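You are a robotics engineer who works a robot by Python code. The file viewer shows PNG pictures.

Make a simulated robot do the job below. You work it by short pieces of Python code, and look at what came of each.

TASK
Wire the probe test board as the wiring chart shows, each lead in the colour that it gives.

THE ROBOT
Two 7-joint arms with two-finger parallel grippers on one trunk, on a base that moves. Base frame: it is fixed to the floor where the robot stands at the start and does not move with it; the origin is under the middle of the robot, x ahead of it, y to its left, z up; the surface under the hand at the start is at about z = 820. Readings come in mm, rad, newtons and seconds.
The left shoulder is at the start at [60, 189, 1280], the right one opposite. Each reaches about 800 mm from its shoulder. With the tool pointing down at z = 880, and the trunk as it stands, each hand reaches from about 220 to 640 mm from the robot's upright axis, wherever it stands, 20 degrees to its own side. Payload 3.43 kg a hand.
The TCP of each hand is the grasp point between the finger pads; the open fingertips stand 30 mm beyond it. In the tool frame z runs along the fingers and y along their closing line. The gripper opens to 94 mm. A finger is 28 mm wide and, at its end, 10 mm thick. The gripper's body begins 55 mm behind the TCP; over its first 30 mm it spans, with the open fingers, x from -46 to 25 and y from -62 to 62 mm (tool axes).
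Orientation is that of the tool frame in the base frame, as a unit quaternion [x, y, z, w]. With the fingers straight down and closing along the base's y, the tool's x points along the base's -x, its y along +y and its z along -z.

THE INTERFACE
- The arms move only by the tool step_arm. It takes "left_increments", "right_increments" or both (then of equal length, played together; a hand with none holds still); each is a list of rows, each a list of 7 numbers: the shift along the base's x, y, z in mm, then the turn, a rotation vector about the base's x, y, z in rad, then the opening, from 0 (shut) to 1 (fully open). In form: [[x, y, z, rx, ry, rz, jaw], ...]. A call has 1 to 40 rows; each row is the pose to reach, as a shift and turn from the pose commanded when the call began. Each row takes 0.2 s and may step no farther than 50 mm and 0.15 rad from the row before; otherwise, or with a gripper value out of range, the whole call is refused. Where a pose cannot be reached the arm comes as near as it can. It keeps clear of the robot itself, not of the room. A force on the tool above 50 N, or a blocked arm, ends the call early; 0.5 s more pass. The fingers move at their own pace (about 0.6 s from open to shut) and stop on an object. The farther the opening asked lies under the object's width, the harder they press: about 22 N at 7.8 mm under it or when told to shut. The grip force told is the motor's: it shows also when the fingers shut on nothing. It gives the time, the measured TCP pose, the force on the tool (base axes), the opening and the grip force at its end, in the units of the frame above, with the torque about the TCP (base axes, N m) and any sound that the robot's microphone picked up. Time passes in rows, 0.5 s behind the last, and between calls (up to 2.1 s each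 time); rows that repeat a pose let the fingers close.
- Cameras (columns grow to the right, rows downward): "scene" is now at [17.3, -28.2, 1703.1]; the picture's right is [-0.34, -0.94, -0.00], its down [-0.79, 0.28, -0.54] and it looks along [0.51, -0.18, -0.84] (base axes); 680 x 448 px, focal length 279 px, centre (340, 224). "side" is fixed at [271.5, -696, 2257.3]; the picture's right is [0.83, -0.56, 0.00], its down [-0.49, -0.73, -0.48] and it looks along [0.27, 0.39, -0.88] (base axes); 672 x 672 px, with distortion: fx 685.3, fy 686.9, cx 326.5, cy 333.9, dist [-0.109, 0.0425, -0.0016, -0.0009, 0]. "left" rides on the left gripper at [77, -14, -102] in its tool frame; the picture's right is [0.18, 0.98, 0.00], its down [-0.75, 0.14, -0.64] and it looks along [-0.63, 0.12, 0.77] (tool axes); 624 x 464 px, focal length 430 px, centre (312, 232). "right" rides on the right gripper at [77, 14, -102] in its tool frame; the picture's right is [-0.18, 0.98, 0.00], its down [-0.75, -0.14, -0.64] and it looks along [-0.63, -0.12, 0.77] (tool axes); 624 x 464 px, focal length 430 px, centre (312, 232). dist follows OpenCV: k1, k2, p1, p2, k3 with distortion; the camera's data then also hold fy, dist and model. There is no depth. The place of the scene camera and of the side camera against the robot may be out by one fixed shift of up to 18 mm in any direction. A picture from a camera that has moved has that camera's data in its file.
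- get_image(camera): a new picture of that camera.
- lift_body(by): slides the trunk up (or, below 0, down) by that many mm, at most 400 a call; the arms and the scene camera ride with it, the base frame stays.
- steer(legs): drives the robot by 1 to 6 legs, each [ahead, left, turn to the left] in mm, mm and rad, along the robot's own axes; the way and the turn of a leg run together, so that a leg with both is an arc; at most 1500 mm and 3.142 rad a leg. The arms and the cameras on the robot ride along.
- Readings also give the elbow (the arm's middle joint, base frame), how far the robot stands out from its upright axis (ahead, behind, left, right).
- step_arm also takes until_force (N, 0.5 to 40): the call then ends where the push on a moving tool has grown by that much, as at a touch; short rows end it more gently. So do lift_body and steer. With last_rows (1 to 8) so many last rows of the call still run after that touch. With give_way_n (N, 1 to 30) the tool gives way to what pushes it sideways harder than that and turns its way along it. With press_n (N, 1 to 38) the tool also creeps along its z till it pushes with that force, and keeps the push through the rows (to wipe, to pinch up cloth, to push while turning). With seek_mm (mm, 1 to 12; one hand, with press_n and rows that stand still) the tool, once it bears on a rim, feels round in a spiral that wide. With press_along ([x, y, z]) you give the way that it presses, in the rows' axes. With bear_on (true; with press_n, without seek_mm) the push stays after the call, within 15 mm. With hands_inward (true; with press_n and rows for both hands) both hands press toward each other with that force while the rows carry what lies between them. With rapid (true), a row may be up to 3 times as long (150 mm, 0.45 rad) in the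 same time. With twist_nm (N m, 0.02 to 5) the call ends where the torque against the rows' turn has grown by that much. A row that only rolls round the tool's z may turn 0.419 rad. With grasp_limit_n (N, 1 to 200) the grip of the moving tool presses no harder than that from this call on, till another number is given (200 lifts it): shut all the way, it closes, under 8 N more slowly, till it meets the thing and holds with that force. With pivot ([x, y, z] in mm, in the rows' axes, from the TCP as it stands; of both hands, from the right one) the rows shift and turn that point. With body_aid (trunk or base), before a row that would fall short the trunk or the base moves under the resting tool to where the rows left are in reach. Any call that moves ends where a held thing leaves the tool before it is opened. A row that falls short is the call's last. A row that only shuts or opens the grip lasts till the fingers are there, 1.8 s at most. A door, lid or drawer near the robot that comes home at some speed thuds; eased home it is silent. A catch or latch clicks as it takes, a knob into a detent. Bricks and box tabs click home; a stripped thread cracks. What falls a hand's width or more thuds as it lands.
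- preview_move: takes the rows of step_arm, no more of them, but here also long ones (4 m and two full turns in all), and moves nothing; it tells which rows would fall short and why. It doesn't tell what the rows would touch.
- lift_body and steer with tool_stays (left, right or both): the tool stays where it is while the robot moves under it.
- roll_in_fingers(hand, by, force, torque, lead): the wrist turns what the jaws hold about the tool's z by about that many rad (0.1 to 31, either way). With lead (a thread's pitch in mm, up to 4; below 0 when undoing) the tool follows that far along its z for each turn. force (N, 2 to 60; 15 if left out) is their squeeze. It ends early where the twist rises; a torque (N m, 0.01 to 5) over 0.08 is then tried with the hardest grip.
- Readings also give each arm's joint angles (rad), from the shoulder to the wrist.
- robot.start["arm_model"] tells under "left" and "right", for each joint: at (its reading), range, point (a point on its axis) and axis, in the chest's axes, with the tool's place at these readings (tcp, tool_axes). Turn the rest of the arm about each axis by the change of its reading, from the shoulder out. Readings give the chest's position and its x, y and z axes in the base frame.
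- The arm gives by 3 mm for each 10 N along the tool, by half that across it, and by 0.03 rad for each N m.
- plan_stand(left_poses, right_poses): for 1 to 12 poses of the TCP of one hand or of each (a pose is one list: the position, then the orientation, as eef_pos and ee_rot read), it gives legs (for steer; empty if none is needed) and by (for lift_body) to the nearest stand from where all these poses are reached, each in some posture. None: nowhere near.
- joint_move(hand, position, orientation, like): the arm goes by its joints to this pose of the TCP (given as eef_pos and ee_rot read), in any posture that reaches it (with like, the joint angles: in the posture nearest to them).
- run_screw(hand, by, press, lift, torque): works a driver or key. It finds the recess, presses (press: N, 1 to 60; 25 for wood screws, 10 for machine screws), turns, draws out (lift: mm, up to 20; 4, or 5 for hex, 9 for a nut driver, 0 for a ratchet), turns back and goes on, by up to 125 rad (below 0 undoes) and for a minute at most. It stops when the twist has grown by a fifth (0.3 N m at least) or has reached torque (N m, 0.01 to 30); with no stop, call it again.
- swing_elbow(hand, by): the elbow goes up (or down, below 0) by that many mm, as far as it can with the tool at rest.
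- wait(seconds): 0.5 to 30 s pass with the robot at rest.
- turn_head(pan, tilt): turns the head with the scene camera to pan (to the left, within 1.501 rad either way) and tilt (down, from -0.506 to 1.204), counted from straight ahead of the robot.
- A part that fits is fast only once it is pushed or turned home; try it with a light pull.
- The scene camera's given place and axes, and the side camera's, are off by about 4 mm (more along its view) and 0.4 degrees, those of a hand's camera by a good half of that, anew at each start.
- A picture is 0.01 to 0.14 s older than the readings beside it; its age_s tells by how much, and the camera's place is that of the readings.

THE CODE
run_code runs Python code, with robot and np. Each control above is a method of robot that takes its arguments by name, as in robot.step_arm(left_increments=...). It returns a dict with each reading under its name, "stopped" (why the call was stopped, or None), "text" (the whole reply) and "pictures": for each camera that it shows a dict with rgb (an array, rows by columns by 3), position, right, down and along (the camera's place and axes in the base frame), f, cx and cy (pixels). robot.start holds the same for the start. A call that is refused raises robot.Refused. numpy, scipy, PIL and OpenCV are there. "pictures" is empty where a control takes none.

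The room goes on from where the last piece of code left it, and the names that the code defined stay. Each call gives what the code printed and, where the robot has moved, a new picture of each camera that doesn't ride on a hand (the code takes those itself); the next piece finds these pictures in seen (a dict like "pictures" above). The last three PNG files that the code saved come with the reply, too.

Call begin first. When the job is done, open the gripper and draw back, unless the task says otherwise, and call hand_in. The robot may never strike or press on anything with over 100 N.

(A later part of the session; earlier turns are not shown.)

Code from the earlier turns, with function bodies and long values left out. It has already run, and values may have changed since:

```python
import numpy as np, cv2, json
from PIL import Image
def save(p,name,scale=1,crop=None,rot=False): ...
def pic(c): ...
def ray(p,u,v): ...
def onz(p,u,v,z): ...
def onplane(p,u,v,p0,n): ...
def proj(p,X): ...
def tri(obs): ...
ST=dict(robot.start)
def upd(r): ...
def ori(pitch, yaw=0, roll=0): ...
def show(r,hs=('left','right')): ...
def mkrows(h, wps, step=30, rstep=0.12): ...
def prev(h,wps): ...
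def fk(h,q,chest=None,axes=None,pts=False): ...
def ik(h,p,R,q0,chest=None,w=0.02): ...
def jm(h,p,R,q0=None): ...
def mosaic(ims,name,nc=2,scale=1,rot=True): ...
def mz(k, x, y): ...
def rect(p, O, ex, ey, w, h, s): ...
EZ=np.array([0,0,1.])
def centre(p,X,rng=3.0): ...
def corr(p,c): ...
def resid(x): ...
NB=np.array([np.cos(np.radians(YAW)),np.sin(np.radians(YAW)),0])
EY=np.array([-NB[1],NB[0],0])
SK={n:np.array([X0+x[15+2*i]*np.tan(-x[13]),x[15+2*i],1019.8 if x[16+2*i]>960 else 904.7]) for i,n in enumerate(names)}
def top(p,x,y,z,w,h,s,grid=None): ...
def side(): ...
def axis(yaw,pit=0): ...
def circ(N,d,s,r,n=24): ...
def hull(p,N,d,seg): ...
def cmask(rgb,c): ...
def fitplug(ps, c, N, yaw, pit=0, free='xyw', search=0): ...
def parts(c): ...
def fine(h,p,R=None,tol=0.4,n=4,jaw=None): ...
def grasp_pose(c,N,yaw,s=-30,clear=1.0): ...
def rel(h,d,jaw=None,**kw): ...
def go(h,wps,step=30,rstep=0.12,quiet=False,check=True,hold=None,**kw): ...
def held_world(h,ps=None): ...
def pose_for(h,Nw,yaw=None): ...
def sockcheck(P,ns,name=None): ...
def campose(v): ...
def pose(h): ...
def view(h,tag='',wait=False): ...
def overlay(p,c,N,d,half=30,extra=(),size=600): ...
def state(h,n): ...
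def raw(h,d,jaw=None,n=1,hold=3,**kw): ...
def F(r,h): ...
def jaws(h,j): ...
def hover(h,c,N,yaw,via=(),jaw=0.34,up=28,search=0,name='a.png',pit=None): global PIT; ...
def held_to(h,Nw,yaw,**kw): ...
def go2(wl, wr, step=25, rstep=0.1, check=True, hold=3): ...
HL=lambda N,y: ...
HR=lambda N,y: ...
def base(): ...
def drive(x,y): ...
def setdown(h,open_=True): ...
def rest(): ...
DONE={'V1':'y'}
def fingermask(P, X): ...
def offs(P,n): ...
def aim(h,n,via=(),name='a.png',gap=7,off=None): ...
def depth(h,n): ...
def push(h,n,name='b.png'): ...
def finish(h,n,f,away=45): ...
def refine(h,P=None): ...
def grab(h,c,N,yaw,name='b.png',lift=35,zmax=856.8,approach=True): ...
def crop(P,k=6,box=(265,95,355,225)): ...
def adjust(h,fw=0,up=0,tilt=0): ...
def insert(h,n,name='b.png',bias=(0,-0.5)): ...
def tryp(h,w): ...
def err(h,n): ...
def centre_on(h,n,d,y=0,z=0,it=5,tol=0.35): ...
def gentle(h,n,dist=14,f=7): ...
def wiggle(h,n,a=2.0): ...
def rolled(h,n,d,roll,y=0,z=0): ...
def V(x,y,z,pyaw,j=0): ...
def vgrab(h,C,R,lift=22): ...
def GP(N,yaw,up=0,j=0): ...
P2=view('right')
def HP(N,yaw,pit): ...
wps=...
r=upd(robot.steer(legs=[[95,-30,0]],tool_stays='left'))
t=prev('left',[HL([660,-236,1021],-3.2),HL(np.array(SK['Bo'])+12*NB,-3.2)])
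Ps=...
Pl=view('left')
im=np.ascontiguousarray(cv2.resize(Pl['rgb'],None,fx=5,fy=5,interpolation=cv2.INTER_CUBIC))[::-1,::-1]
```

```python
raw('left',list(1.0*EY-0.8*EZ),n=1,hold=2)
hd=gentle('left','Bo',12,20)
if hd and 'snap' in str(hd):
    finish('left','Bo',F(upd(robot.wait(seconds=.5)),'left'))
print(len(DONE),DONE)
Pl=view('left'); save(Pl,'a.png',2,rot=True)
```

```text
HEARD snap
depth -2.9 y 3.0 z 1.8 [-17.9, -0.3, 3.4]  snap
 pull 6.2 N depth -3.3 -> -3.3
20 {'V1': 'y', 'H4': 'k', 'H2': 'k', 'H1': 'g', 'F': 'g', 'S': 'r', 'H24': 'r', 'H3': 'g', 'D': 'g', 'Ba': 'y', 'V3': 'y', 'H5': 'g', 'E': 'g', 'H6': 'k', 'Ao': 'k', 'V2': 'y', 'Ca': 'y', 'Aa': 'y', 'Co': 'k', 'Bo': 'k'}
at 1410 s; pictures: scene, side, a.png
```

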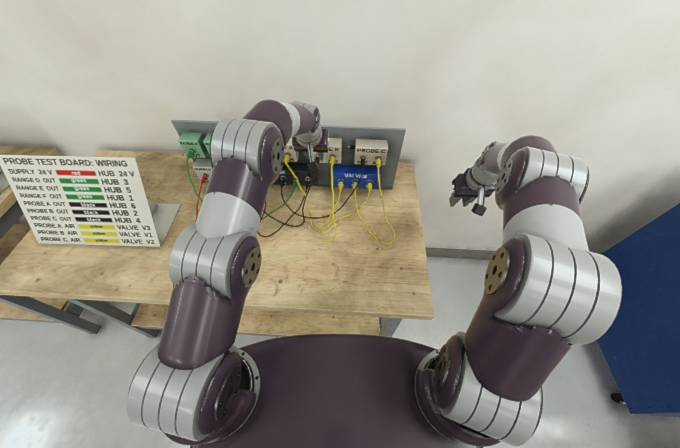

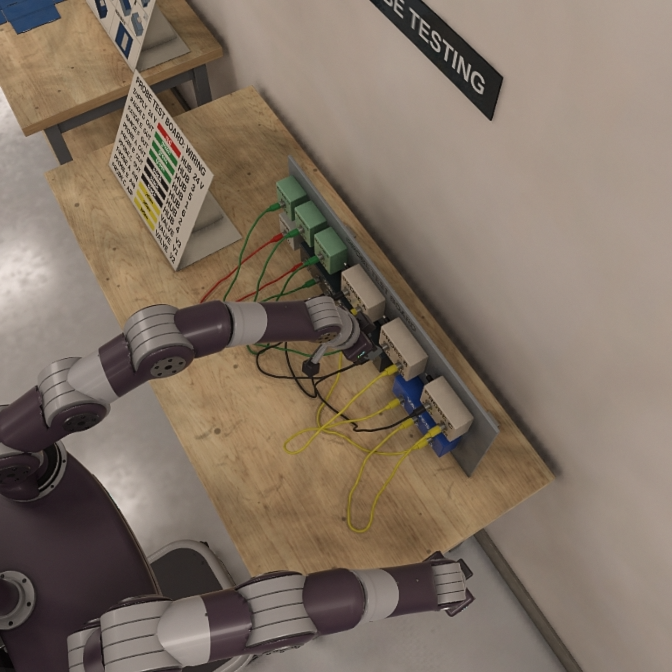

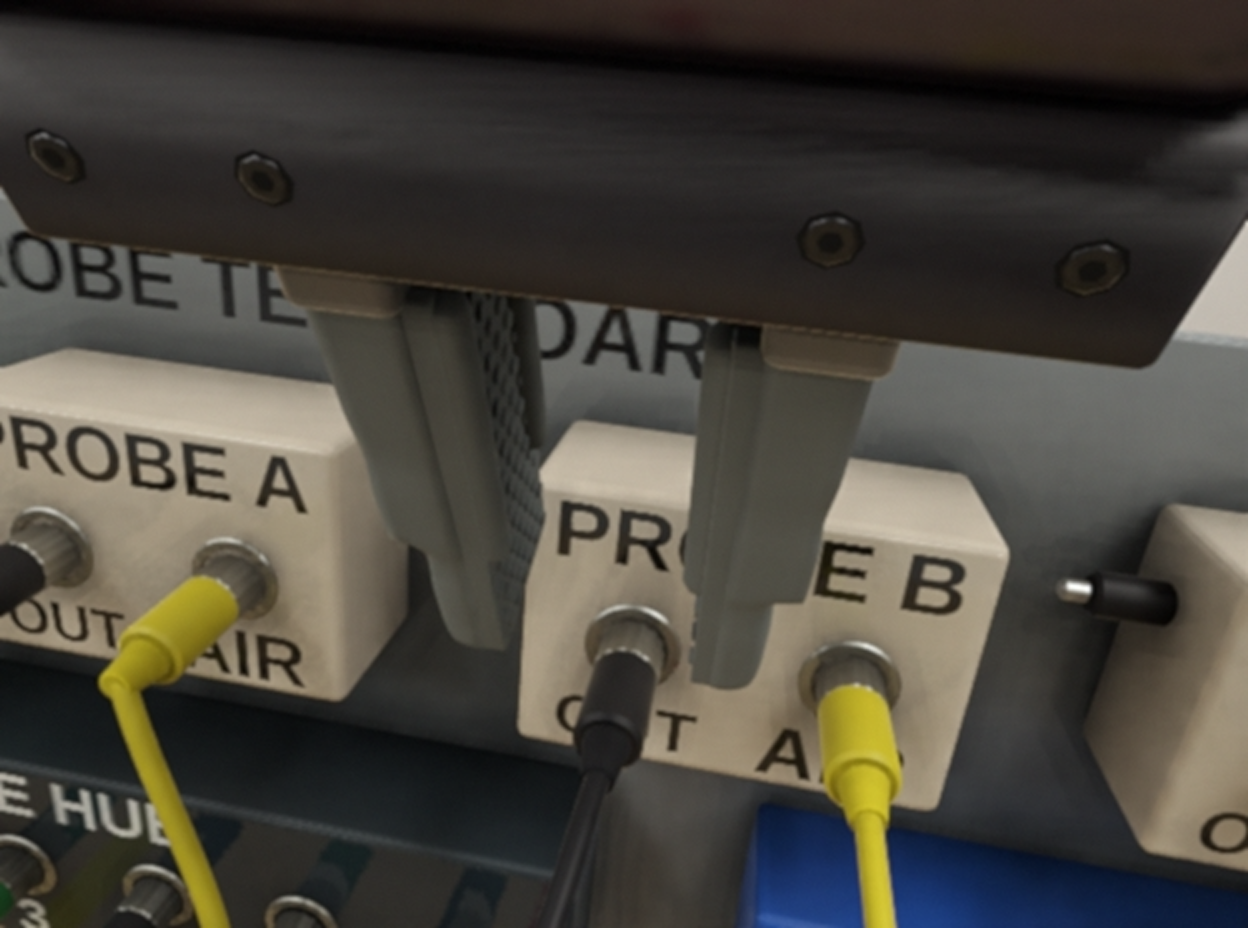

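```python
p,R=pose('left')
go('left',[(p+np.array([-40,0,40]),R,0.32),(np.array([570,-150,1190.]),ori(22,0),1.0)],quiet=True)
go('right',[(np.array([560,-640,1130.]),ori(18,0),1.0)],quiet=True)
drive(-90,-300)
go('left',[(np.array([450,-40,1220.]),ori(20,0),1.0)],quiet=True)
drive(-90,-200)
go('right',[(np.array([560,-370,1100.]),ori(16,-3),1.0)],quiet=True)
P1=view('right'); save(P1,'a.png',2,rot=True)
go('right',[(np.array([560,-170,1100.]),ori(16,-3),1.0)],quiet=True)
P2=view('right'); save(P2,'b.png',2,rot=True)
print(pose('left')[0])
drive(-90,45)
P3=view('right'); save(P3,'c.png',2,rot=True)
print(pose('left')[0],pose('right')[0])
```

```text
base [-90.4, -295.8, 0.007] None 
base [-90.1, -204.0, -0.004] None 
Traceback (most recent call last):
  File "code188", line 9, in <module>
    go('right',[(np.array([560,-170,1100.]),ori(16,-3),1.0)],quiet=True)
    ~~^^^^^^^^^^^^^^^^^^^^^^^^^^^^^^^^^^^^^^^^^^^^^^^^^^^^^^^^^^^^^^^^^^
  File "code22", line 10, in go
    if 'every row is in reach' not in t: raise RuntimeError(t)
                                         ^^^^^^^^^^^^^^^^^^^^^
RuntimeError: right hand would fall short: row 6, 7, 8, 9, 10 (row 6: joint 6 at its end (1 is at the shoulder); short by 4.0 mm and 0.0 rad; the last pose is in reach with the trunk moved by 50.0 mm; with body_aid the robot looks for a place from which the rows are in reach)
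at 1422 s; pictures: scene, side, a.png
```

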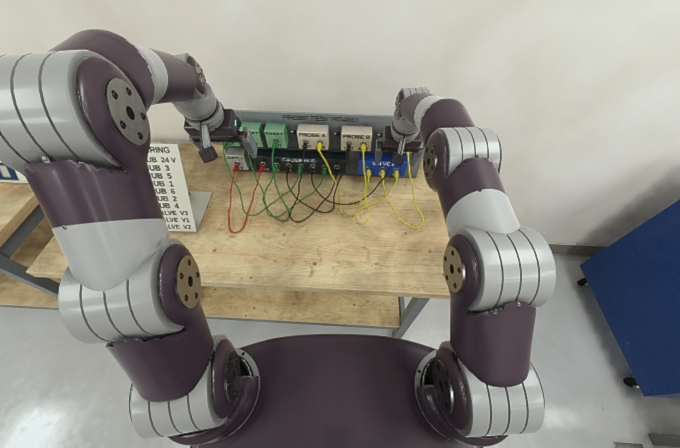

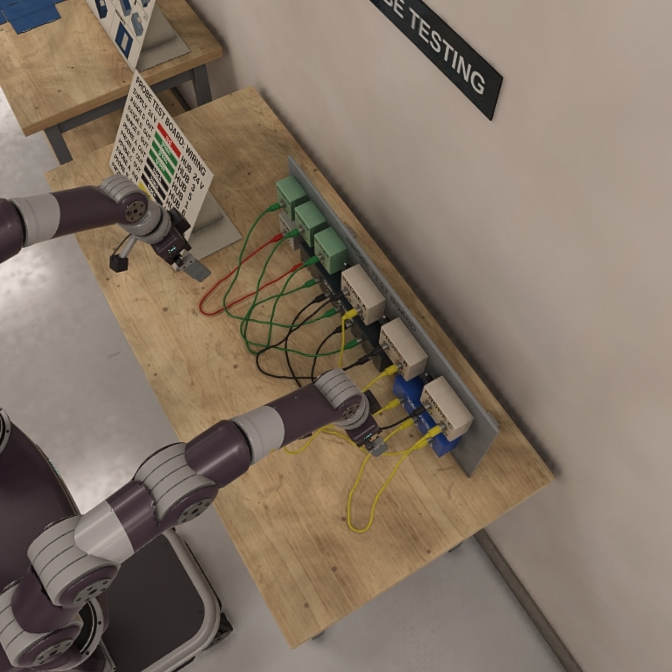

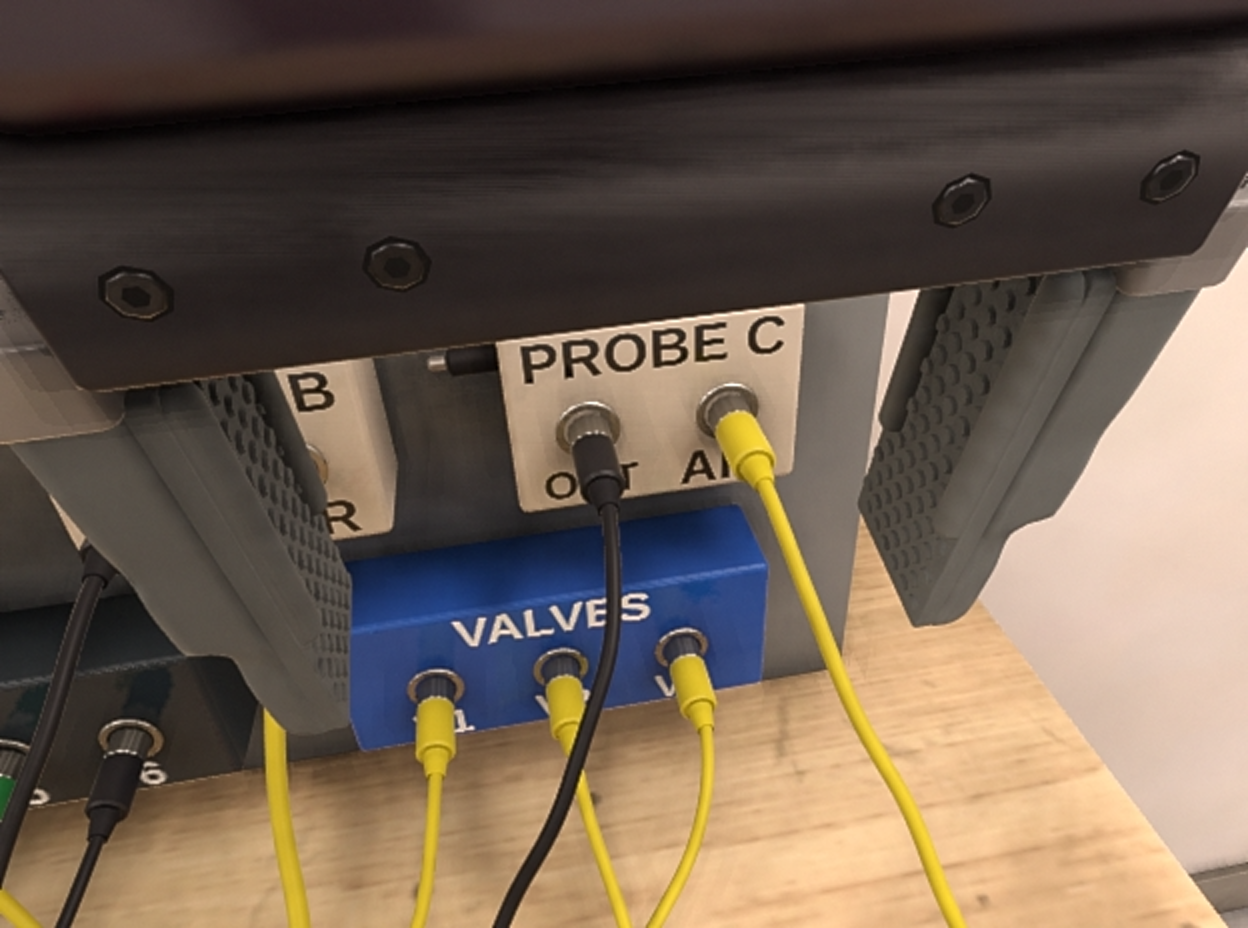

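```python
drive(-90,-30)
P2=view('right'); save(P2,'a.png',2,rot=True)
drive(-90,130)
P3=view('right'); save(P3,'b.png',2,rot=True)
drive(-90,290)
P4=view('right'); save(P4,'c.png',2,rot=True)
print(pose('left')[0],pose('right')[0])
```

```text
base [-87.3, -29.6, 0.001] None 
base [-89.3, 130.1, -0.005] None 
base [-96.5, 284.4, 0.003] None 
[ 448.514  541.329 1219.189] [ 557.049  118.636 1100.555]
at 1428 s; pictures: scene, side, a.png, b.png, c.png
```

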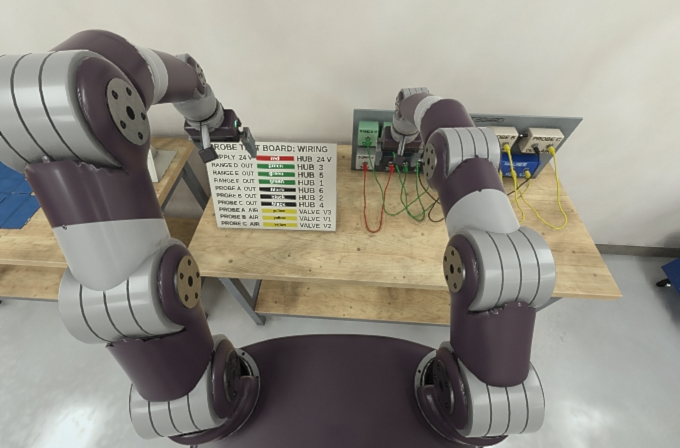

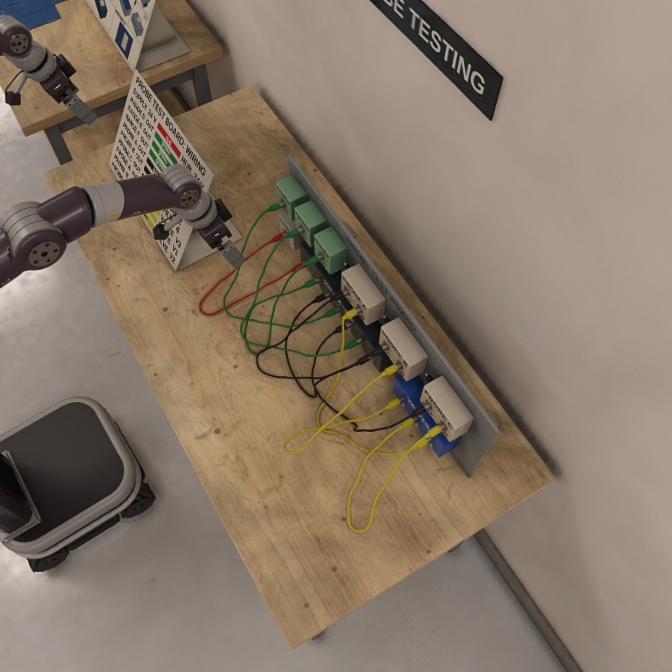

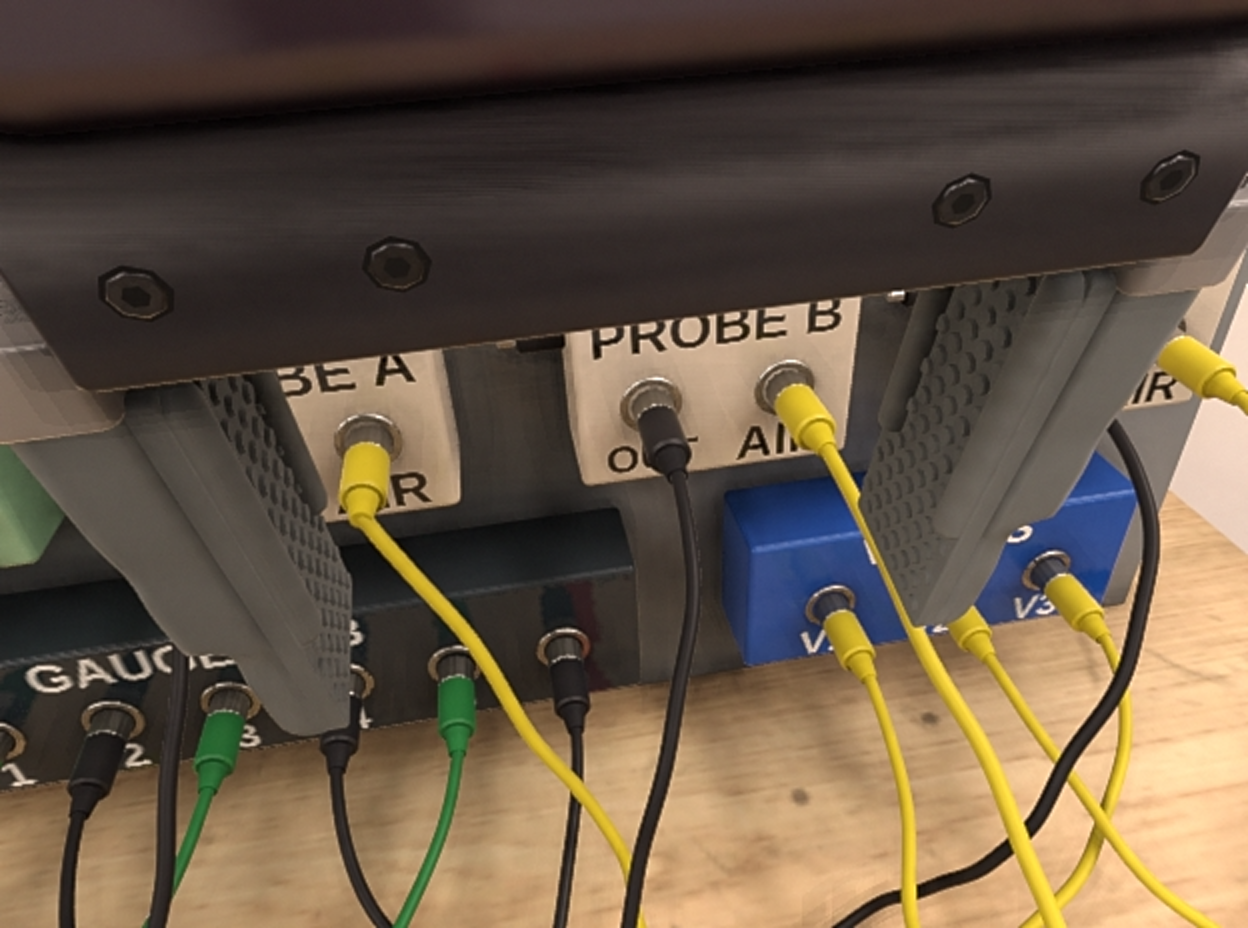

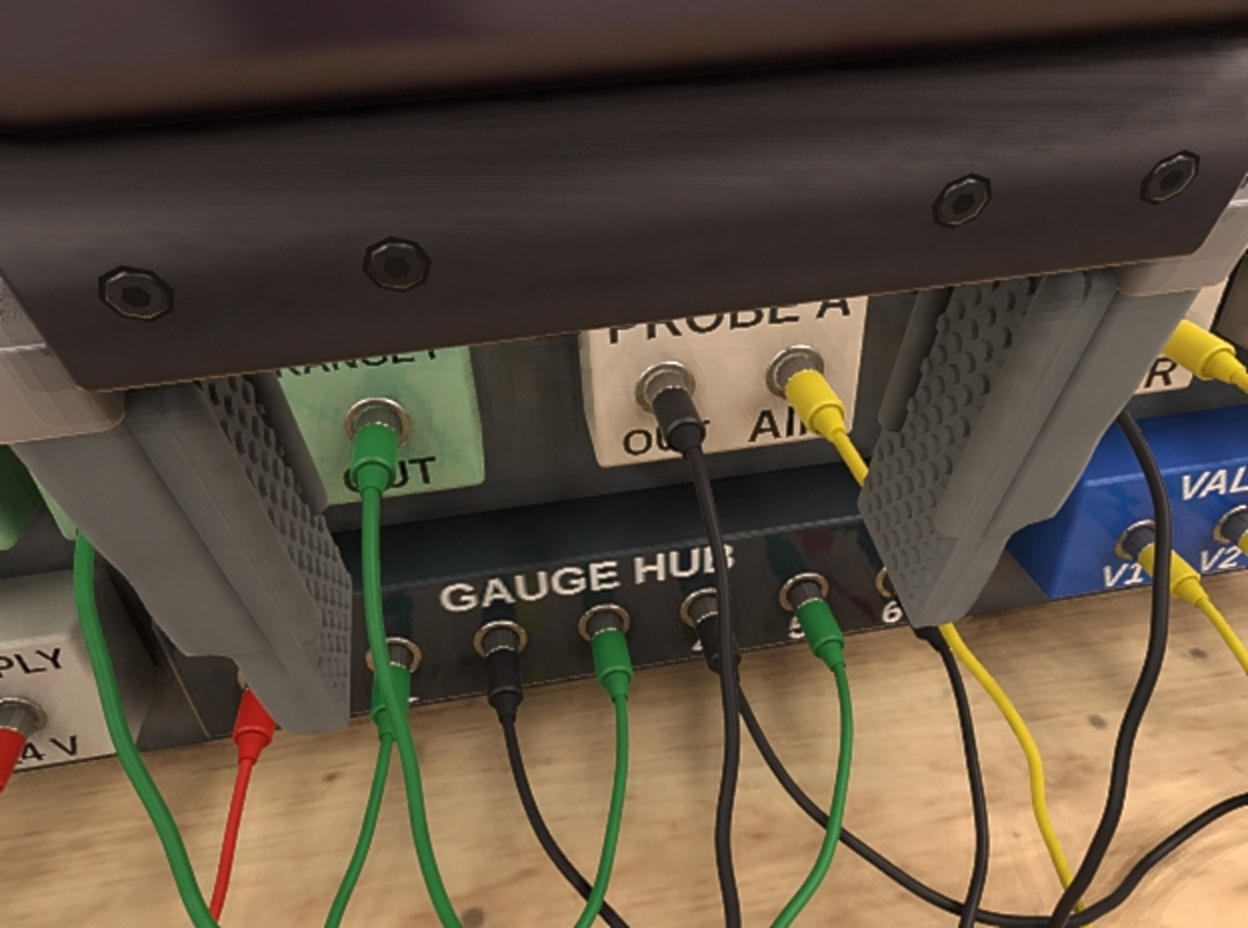

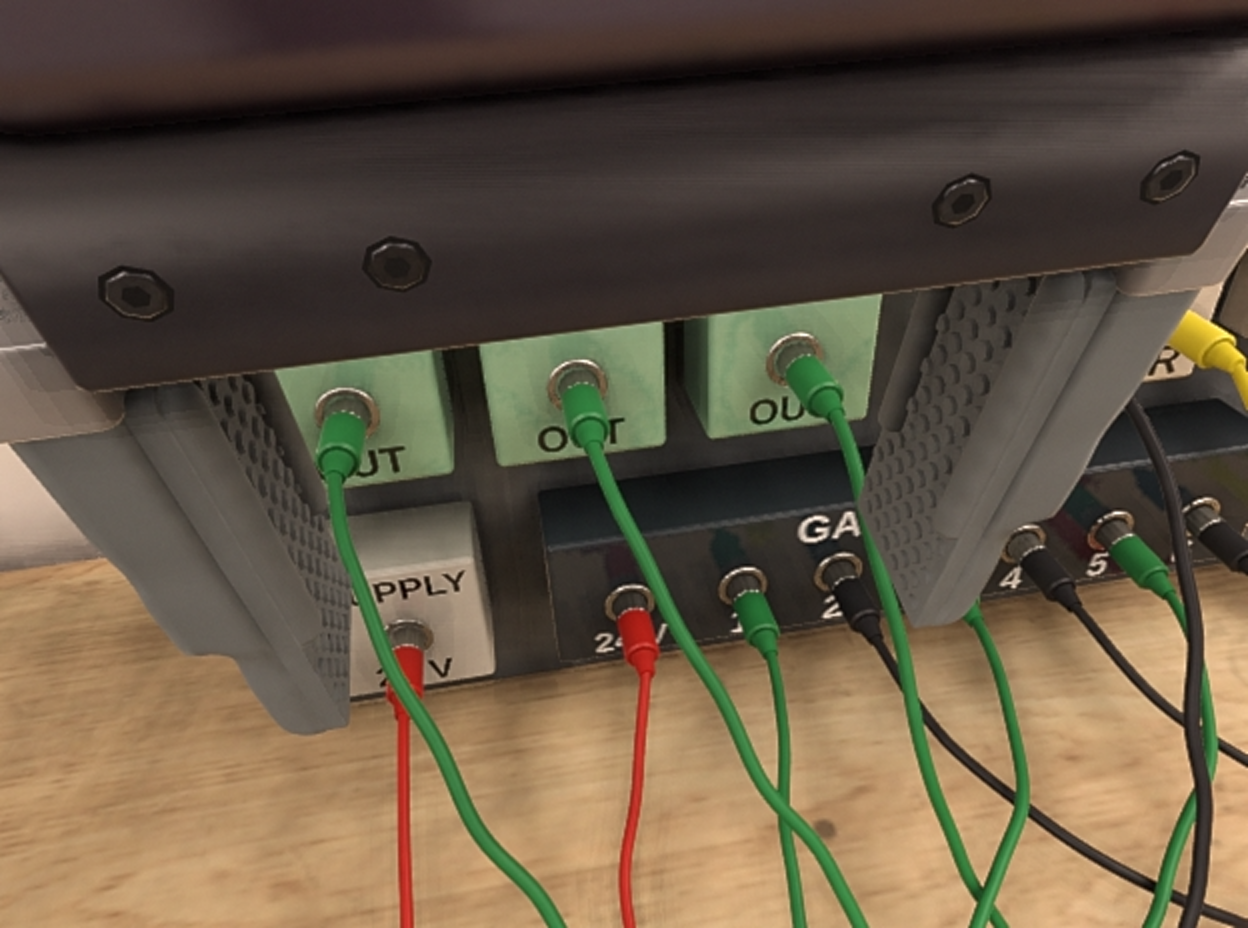

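```python
go2([(np.array([400,600,1230.]),ori(18,0),1.0)],[(np.array([440,-20,1200.]),ori(16,0),1.0)])
drive(-250,330)
upd(robot.wait(seconds=5))
Pc=pic('scene'); save(Pc,'a.png',6,crop=(200,90,360,220))
drive(-250,-90)
upd(robot.wait(seconds=3))
Ps=side(); save(Ps,'b.png',3,crop=(170,150,510,550))
Pc=pic('scene'); save(Pc,'c.png',5,crop=(230,60,470,220))
print(pose('left')[0], pose('right')[0], ST['left_gripper_width'], ST['right_gripper_width'])
```

```text
t 1430.7 stopped None
  left [400.6, 599.4, 1229.6] pitch 17.9 roll 0.1 yaw -0.2 F [-0.3, -0.3, -0.7] T [-0.01, 0.01, 0.01] w 93.5 g 0.1
  right [437.8, -20.2, 1199.3] pitch 16.1 roll -0.3 yaw 0.2 F [0.2, 0.6, 0.6] T [0.05, 0.01, 0.0] w 94.0 g 0.2
   [0.33, 0.358, -0.056, 1.754, 0.14, 0.791, -0.417] [0.269, 0.178, 0.628, 1.173, 0.091, 0.888, -0.318] 
base [-245.3, 330.8, 0.002] None 
base [-253.0, -99.5, 0.013] None 
[ 245.53   222.394 1230.131] [ 286.745 -395.978 1200.118] 93.5 94.0
at 1443 s; pictures: scene, side, a.png, b.png, c.png
```

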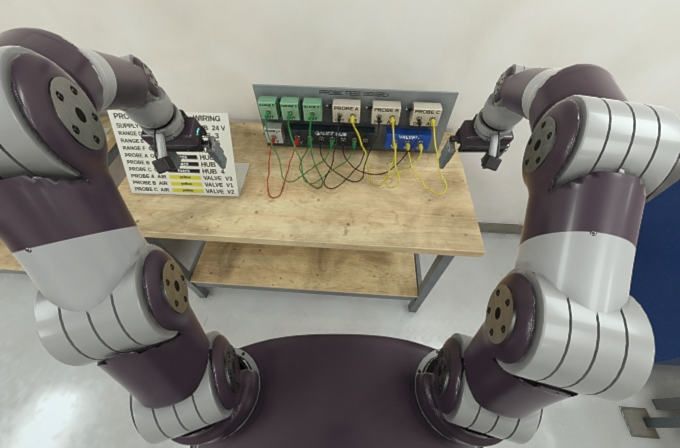

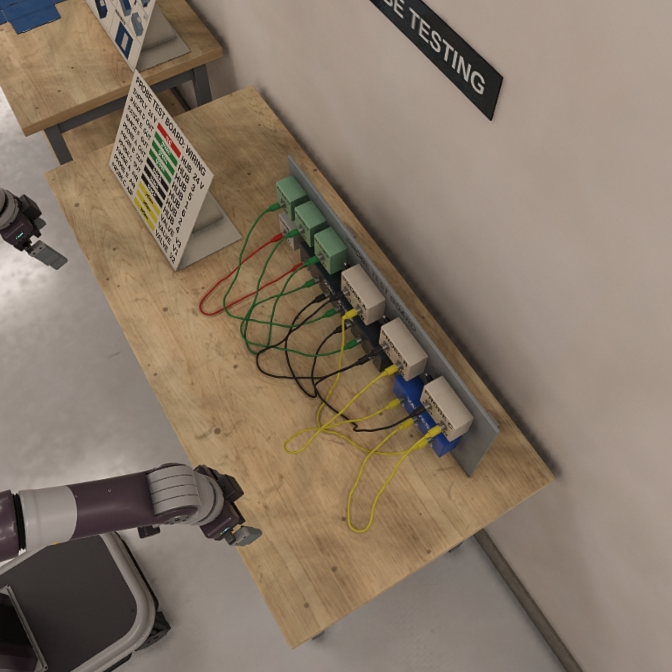

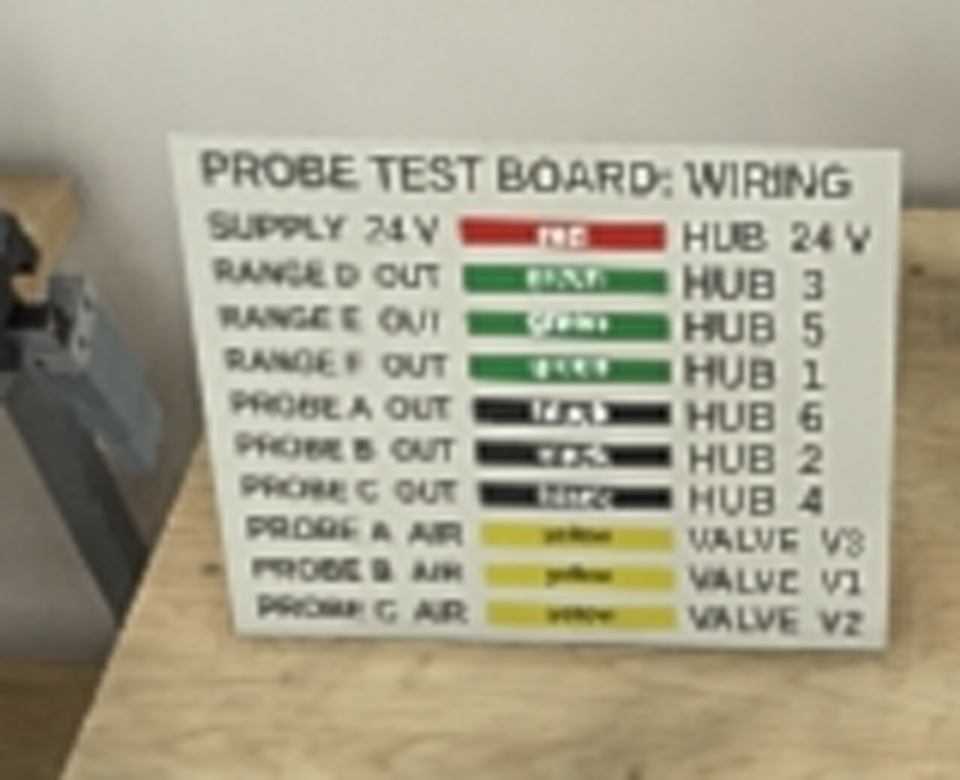

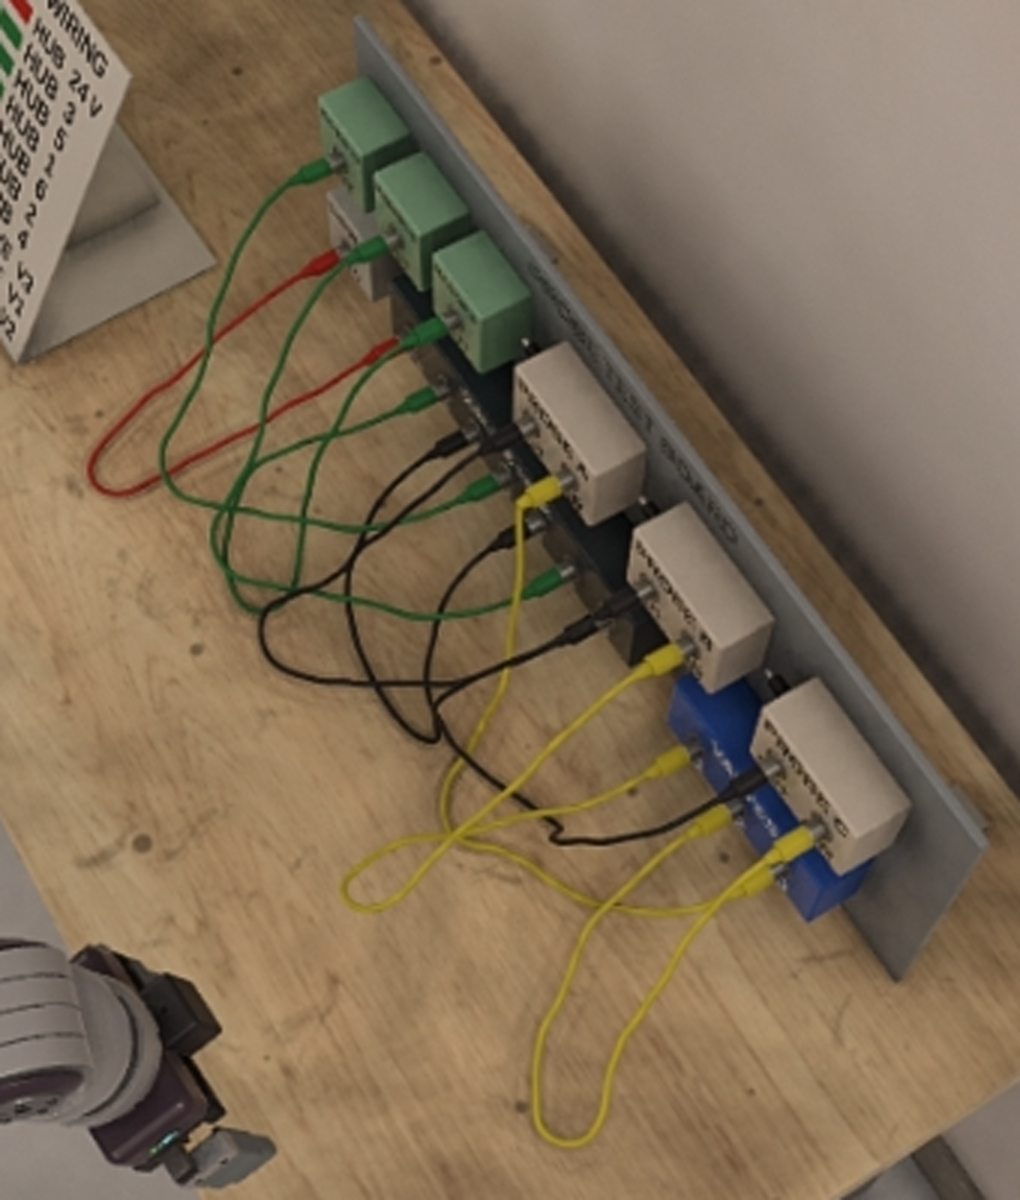

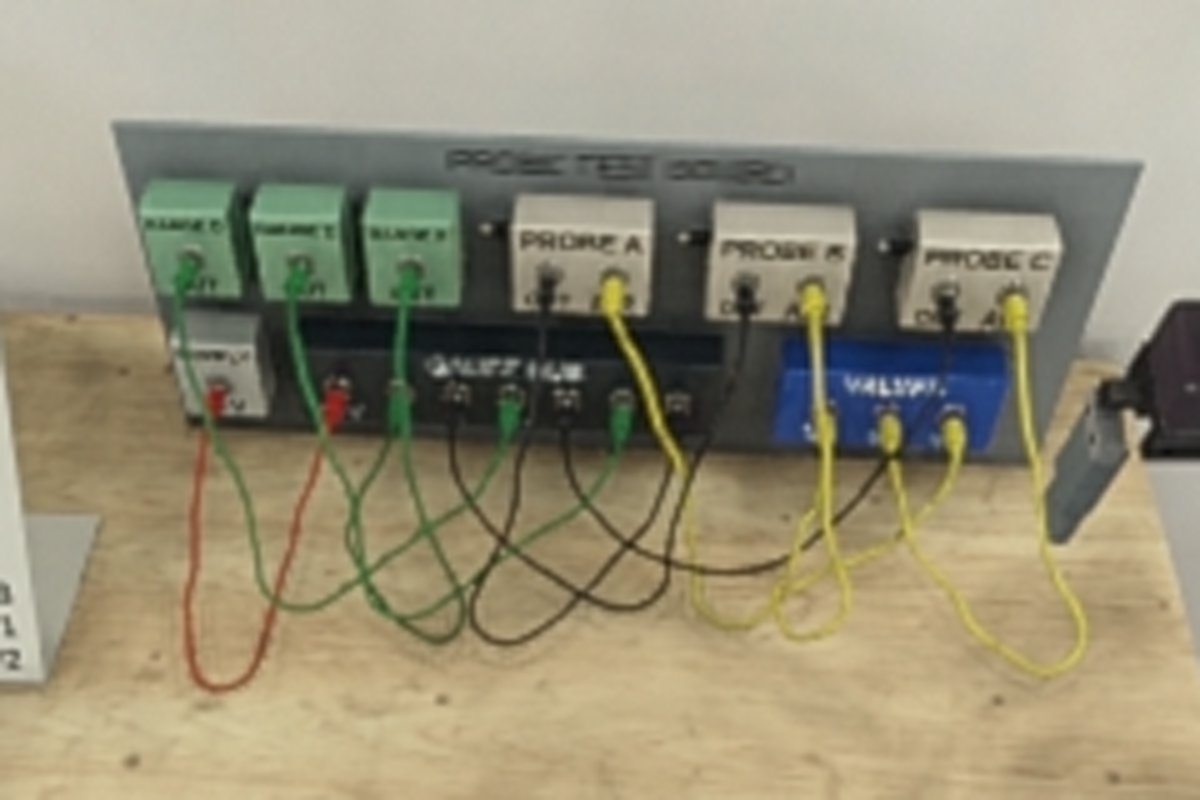

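Request:
hand_in()

```text
Handed in.
```

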